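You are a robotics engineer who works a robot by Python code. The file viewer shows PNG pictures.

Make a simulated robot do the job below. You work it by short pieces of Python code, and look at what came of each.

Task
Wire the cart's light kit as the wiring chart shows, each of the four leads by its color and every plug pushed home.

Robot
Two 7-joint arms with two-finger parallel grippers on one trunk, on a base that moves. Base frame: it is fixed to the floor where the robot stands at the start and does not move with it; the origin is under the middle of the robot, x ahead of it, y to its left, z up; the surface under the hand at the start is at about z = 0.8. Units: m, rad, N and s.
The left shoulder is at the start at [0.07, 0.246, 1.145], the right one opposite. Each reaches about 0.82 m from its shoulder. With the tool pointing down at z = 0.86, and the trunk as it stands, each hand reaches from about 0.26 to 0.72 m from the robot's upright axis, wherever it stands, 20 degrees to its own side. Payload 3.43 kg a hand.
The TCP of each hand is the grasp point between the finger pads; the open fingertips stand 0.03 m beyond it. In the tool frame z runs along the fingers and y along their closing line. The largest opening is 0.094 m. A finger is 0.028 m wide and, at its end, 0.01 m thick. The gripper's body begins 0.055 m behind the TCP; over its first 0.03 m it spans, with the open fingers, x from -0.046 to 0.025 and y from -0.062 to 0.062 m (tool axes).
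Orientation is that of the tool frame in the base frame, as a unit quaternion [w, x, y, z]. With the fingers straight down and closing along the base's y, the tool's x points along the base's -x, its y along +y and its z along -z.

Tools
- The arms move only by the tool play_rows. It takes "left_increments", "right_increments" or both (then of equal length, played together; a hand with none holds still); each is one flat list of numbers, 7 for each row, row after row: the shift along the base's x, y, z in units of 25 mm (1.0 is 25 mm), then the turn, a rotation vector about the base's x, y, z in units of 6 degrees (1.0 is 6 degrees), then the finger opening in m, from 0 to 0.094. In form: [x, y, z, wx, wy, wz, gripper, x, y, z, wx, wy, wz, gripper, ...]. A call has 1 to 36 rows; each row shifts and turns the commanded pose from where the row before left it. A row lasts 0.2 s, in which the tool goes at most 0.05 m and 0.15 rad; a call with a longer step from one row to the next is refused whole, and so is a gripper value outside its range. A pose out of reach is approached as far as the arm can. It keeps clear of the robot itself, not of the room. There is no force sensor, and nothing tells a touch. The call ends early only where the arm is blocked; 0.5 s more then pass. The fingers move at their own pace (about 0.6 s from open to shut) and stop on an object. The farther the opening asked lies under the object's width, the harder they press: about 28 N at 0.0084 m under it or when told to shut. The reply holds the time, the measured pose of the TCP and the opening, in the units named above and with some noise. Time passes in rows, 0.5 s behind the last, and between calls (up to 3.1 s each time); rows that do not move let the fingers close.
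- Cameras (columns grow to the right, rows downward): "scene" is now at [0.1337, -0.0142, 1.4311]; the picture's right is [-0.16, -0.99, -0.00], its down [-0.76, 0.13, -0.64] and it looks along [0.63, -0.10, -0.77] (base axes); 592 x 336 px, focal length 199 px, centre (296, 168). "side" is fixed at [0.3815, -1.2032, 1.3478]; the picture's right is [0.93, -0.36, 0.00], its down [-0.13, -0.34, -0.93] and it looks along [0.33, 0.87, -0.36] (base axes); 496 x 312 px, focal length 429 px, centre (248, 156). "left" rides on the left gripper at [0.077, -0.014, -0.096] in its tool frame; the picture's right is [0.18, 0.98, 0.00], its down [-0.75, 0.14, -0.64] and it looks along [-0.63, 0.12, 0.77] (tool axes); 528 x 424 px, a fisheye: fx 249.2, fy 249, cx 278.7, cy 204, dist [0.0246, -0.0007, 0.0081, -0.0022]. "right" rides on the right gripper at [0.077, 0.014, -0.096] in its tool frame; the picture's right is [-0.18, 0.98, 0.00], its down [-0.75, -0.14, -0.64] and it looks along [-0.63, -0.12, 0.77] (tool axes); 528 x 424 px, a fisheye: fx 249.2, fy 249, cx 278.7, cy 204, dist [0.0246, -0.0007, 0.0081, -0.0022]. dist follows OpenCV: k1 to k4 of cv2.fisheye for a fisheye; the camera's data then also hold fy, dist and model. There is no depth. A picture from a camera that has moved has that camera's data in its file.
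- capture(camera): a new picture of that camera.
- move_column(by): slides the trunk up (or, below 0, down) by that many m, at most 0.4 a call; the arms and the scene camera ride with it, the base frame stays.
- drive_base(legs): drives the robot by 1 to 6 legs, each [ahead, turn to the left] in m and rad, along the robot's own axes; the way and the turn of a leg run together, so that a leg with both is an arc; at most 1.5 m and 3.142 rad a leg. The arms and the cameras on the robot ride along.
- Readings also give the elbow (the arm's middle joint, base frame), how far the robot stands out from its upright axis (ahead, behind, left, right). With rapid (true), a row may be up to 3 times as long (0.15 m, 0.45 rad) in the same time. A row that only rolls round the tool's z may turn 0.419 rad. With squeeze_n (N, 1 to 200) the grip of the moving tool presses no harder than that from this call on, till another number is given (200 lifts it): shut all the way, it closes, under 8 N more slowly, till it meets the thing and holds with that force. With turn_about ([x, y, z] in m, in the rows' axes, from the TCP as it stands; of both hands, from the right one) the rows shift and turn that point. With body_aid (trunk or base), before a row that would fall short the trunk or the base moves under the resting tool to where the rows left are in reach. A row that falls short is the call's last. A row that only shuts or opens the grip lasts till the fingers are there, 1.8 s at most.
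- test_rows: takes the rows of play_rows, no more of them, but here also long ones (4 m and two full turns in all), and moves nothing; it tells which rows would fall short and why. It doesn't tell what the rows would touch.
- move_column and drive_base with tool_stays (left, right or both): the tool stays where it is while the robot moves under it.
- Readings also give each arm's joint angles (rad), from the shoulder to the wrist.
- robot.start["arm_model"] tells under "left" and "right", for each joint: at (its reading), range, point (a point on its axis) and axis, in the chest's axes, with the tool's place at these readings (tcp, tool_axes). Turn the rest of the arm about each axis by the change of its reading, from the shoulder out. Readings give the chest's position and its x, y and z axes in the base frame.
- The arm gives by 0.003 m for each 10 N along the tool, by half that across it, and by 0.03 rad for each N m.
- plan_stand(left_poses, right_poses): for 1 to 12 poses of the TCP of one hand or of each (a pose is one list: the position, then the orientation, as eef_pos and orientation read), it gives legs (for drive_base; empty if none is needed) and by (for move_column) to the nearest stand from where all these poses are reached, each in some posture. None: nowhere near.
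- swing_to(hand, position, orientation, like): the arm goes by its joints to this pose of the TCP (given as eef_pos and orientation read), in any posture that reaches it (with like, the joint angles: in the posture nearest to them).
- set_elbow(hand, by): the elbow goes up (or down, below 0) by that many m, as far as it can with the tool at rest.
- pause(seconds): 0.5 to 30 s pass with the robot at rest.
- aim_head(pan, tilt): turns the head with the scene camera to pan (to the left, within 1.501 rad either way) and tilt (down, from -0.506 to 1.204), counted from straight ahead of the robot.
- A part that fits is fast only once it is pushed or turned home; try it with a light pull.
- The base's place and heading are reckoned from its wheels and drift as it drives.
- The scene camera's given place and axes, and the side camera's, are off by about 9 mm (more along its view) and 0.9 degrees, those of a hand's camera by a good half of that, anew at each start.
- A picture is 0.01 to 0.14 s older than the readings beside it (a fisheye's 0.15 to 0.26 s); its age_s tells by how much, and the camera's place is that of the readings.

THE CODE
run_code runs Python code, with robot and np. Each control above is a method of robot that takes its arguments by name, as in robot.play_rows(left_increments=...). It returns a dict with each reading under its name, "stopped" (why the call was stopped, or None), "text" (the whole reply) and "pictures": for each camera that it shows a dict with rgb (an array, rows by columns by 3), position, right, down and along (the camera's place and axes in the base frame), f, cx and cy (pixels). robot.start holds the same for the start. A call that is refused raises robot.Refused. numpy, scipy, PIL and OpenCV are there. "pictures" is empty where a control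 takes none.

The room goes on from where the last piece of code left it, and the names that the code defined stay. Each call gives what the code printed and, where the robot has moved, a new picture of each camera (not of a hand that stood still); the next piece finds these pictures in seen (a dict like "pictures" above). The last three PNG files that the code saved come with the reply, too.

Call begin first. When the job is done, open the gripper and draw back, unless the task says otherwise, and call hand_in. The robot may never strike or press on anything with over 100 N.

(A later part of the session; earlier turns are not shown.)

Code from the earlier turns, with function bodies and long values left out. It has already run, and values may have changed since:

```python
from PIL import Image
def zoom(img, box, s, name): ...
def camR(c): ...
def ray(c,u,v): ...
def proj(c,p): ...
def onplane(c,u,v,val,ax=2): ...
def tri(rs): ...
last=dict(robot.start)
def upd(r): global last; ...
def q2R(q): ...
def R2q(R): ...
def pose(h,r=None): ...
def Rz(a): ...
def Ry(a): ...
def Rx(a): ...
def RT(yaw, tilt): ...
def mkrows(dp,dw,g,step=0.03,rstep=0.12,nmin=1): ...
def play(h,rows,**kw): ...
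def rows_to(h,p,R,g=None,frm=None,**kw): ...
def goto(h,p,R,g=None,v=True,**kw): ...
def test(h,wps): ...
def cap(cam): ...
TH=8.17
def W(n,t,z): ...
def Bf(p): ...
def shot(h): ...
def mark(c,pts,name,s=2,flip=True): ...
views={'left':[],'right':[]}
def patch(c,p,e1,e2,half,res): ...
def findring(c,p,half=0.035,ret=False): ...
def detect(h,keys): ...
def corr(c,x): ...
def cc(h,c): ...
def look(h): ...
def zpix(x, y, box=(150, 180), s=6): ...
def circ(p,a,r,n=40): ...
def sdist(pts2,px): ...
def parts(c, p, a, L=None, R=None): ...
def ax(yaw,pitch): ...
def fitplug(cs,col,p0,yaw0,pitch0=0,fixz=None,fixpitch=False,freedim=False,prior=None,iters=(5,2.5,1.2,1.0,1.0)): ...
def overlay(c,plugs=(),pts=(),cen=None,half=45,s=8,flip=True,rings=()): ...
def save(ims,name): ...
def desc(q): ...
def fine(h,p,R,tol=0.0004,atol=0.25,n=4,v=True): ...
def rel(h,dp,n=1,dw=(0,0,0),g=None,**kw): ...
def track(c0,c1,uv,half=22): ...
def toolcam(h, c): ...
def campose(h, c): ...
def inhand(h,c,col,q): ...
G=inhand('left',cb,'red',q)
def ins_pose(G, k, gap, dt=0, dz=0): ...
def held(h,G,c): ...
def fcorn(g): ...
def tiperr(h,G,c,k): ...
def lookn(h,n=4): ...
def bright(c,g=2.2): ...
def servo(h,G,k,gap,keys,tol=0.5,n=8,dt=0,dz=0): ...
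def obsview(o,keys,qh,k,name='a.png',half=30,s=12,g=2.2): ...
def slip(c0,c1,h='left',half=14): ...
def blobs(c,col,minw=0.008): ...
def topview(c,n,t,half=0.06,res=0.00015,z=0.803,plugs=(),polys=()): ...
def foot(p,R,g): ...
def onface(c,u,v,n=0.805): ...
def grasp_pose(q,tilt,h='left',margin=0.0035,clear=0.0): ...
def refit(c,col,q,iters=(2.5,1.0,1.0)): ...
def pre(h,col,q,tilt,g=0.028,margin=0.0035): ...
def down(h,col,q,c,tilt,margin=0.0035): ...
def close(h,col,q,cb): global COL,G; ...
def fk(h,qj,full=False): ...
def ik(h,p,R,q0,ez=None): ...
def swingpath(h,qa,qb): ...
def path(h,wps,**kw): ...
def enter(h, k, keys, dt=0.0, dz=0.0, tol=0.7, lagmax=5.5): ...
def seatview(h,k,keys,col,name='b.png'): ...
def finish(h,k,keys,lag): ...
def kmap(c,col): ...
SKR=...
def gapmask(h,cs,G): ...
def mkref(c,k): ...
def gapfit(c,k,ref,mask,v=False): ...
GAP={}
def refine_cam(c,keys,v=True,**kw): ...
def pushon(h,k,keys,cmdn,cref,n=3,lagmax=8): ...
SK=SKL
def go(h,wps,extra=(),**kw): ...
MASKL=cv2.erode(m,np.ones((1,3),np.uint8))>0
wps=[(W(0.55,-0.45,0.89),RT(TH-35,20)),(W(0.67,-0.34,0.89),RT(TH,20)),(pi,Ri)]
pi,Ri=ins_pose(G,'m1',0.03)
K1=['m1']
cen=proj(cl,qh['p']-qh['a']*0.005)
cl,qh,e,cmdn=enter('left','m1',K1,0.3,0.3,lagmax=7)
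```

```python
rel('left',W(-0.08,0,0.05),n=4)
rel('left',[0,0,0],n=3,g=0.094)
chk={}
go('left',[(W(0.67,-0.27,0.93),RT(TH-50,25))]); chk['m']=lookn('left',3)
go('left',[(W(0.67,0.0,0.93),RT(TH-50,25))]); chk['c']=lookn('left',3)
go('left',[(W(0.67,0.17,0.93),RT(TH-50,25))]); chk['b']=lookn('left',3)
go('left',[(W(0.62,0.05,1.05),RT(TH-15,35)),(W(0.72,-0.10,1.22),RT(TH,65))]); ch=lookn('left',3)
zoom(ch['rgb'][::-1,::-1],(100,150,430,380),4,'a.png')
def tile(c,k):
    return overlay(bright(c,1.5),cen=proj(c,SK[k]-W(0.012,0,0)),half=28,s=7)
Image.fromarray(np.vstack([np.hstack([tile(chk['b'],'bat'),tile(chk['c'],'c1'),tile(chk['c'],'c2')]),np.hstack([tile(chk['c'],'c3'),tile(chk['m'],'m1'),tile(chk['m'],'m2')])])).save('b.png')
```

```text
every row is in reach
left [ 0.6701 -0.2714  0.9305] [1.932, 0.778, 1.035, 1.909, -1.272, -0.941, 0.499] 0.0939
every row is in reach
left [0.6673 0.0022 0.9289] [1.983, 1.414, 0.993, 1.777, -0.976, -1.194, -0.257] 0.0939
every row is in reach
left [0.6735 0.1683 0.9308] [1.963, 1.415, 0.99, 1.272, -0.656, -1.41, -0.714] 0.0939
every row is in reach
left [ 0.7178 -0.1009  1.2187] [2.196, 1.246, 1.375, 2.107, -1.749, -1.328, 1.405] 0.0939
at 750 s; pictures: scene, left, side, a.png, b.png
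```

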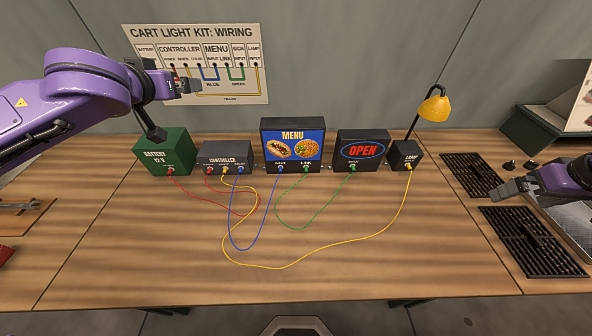

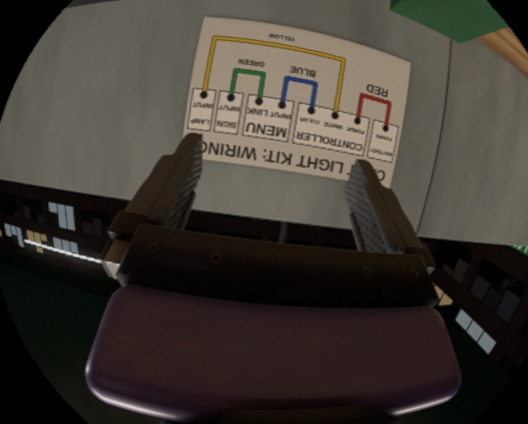

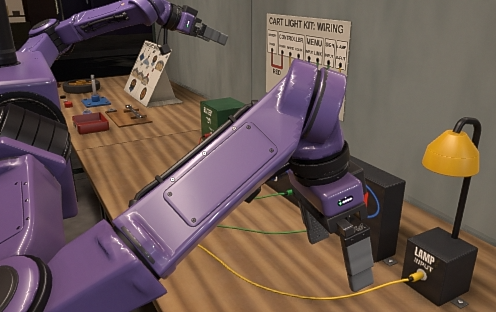

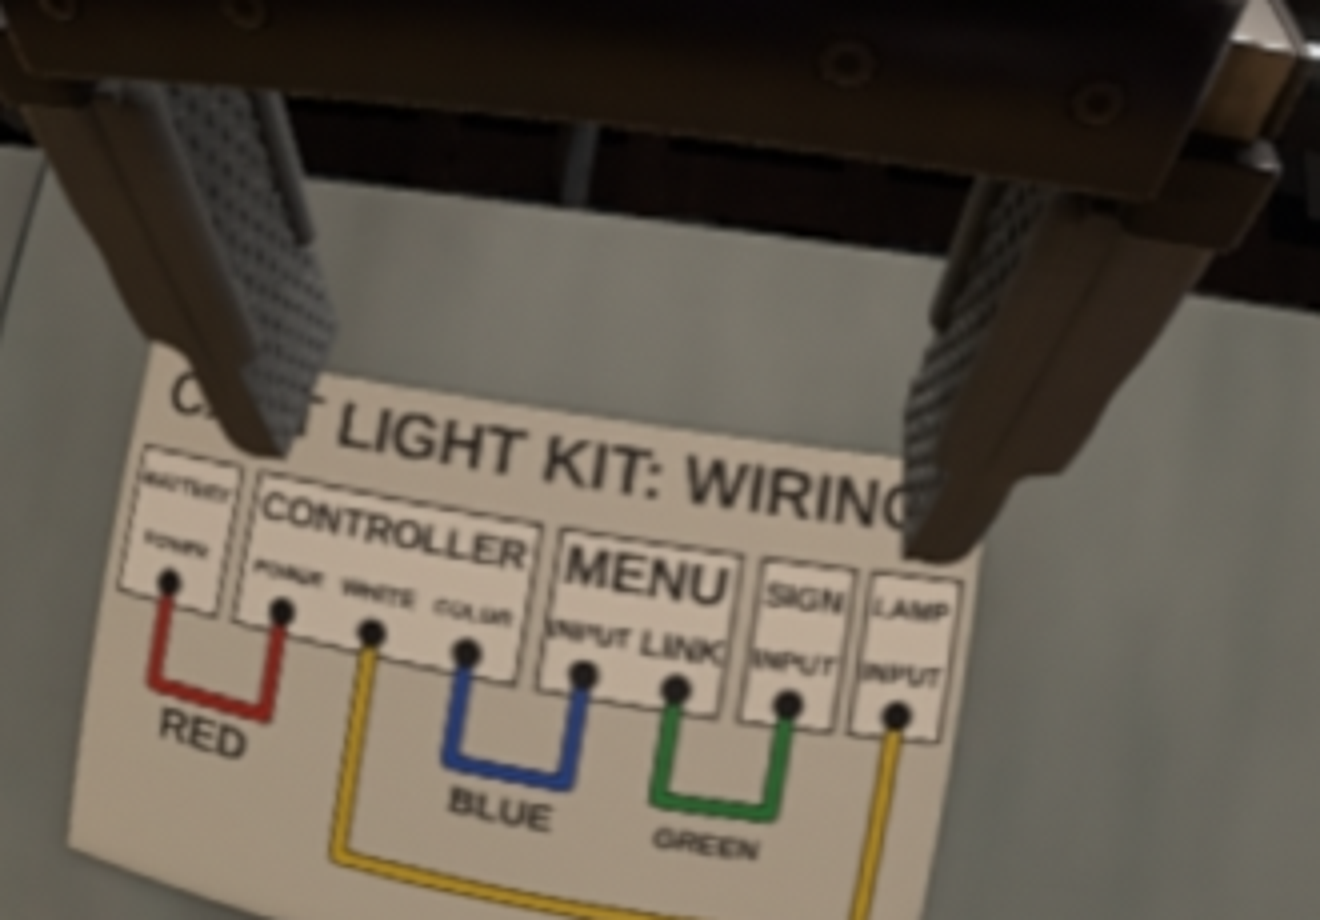

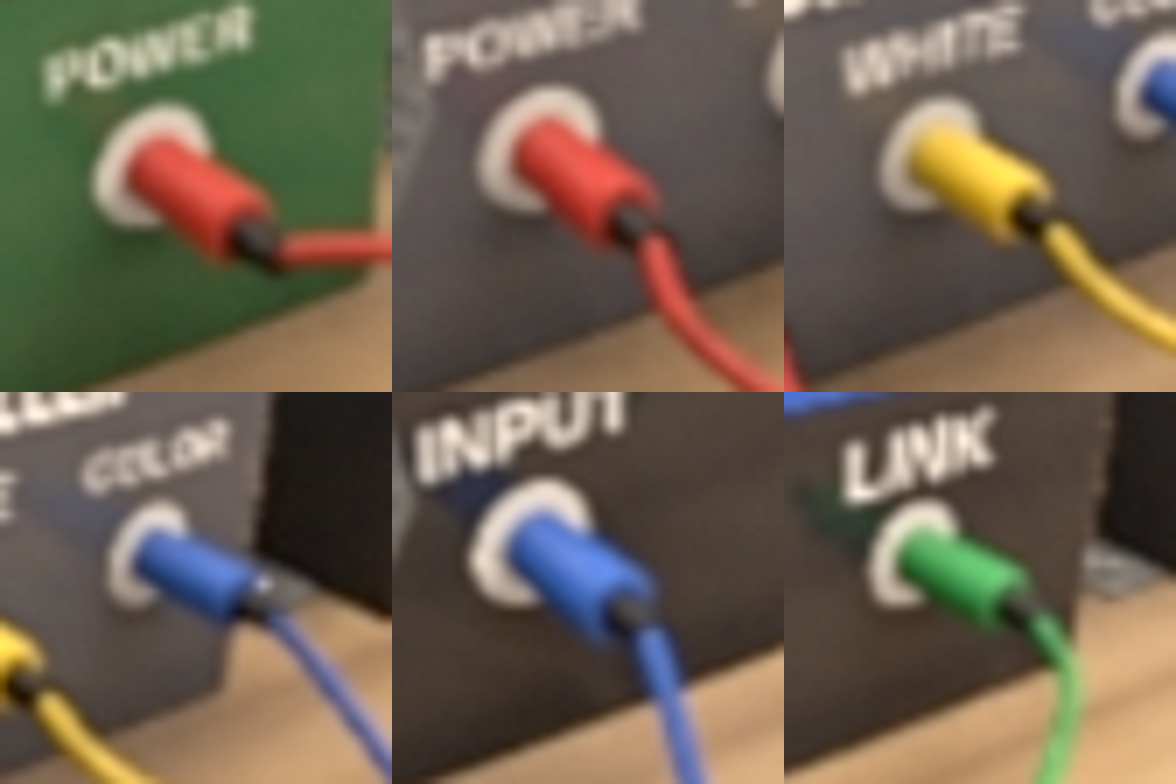

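```python
go('left',[(W(0.56,0.05,1.08),RT(TH-10,25))])
SK=SKR
go('right',[(W(0.62,-0.90,0.98),RT(TH+25,20)),(W(0.66,-0.89,0.93),RT(TH+40,25))]); chk['l']=lookn('right',3)
go('right',[(W(0.67,-0.68,0.94),RT(TH+45,25))]); chk['s']=lookn('right',3)
save([tile(chk['s'],'sign'),tile(chk['l'],'lamp')],'b.png')
go('right',[(W(0.55,-0.78,1.08),RT(TH+10,20))])
upd(robot.pause(seconds=3))
c=cap('scene'); zoom(c['rgb'],(120,90,470,300),4,'a.png')
print(last['left_finger_gap'],last['right_finger_gap'])
```

```text
every row is in reach
left [0.5606 0.0506 1.08  ] [2.166, 1.834, 1.4, 2.189, -0.948, -1.899, 0.836] 0.0939
every row is in reach
right [ 0.6595 -0.8908  0.9308] [2.318, 1.316, 0.529, 1.417, -0.672, -1.162, -0.585] 0.0939
every row is in reach
right [ 0.6678 -0.6789  0.9399] [2.354, 1.033, 0.515, 1.84, -0.878, -0.866, -0.15] 0.0939
every row is in reach
right [ 0.5509 -0.7796  1.0802] [2.634, 1.696, 0.93, 2.145, -0.866, -2.019, 0.955] 0.0939
0.0939 0.0939
at 763 s; pictures: scene, right, left, side, b.png, a.png
```

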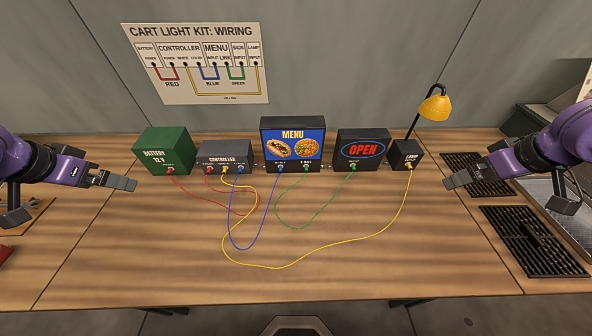

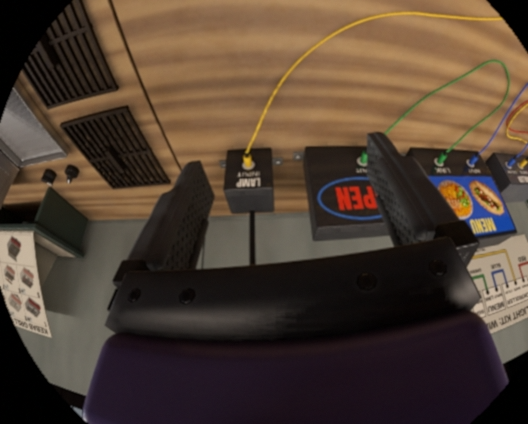

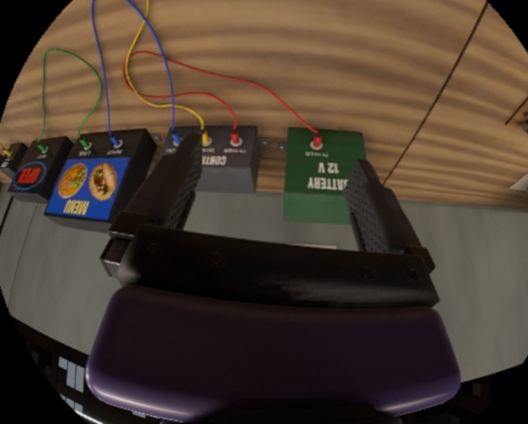

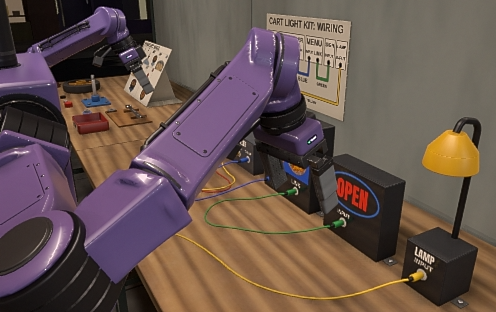

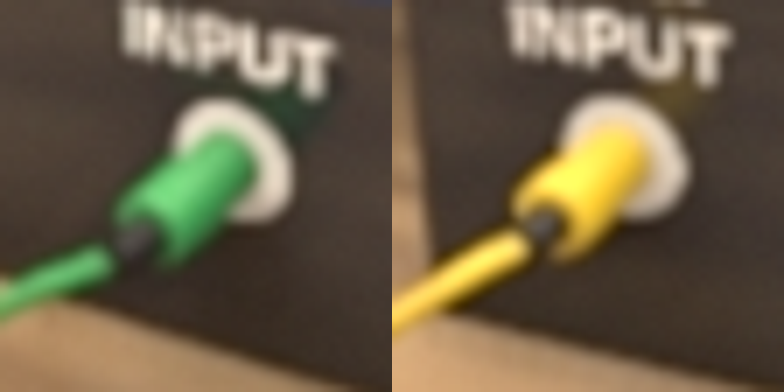

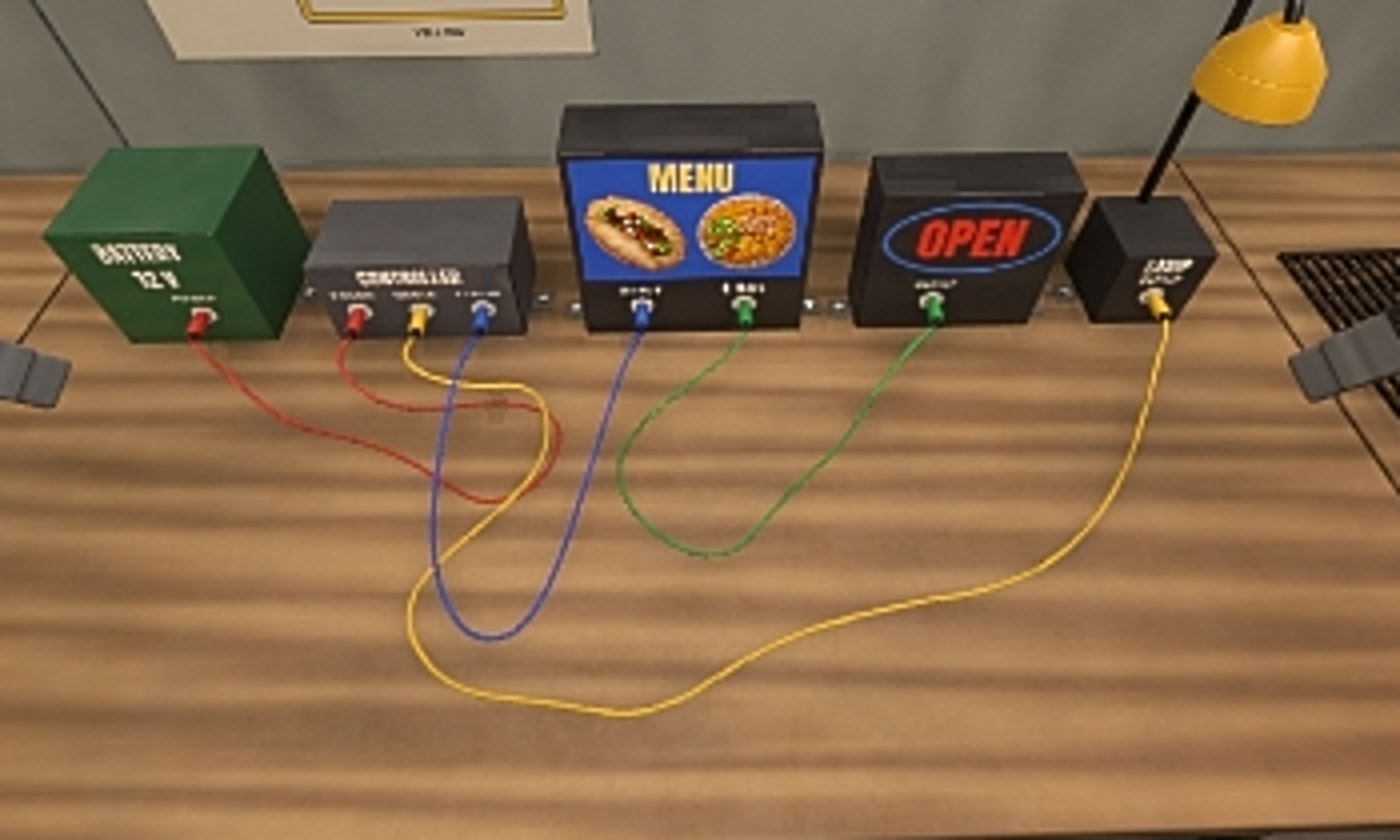

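Request:
hand_in()

```text
Handed in.
```

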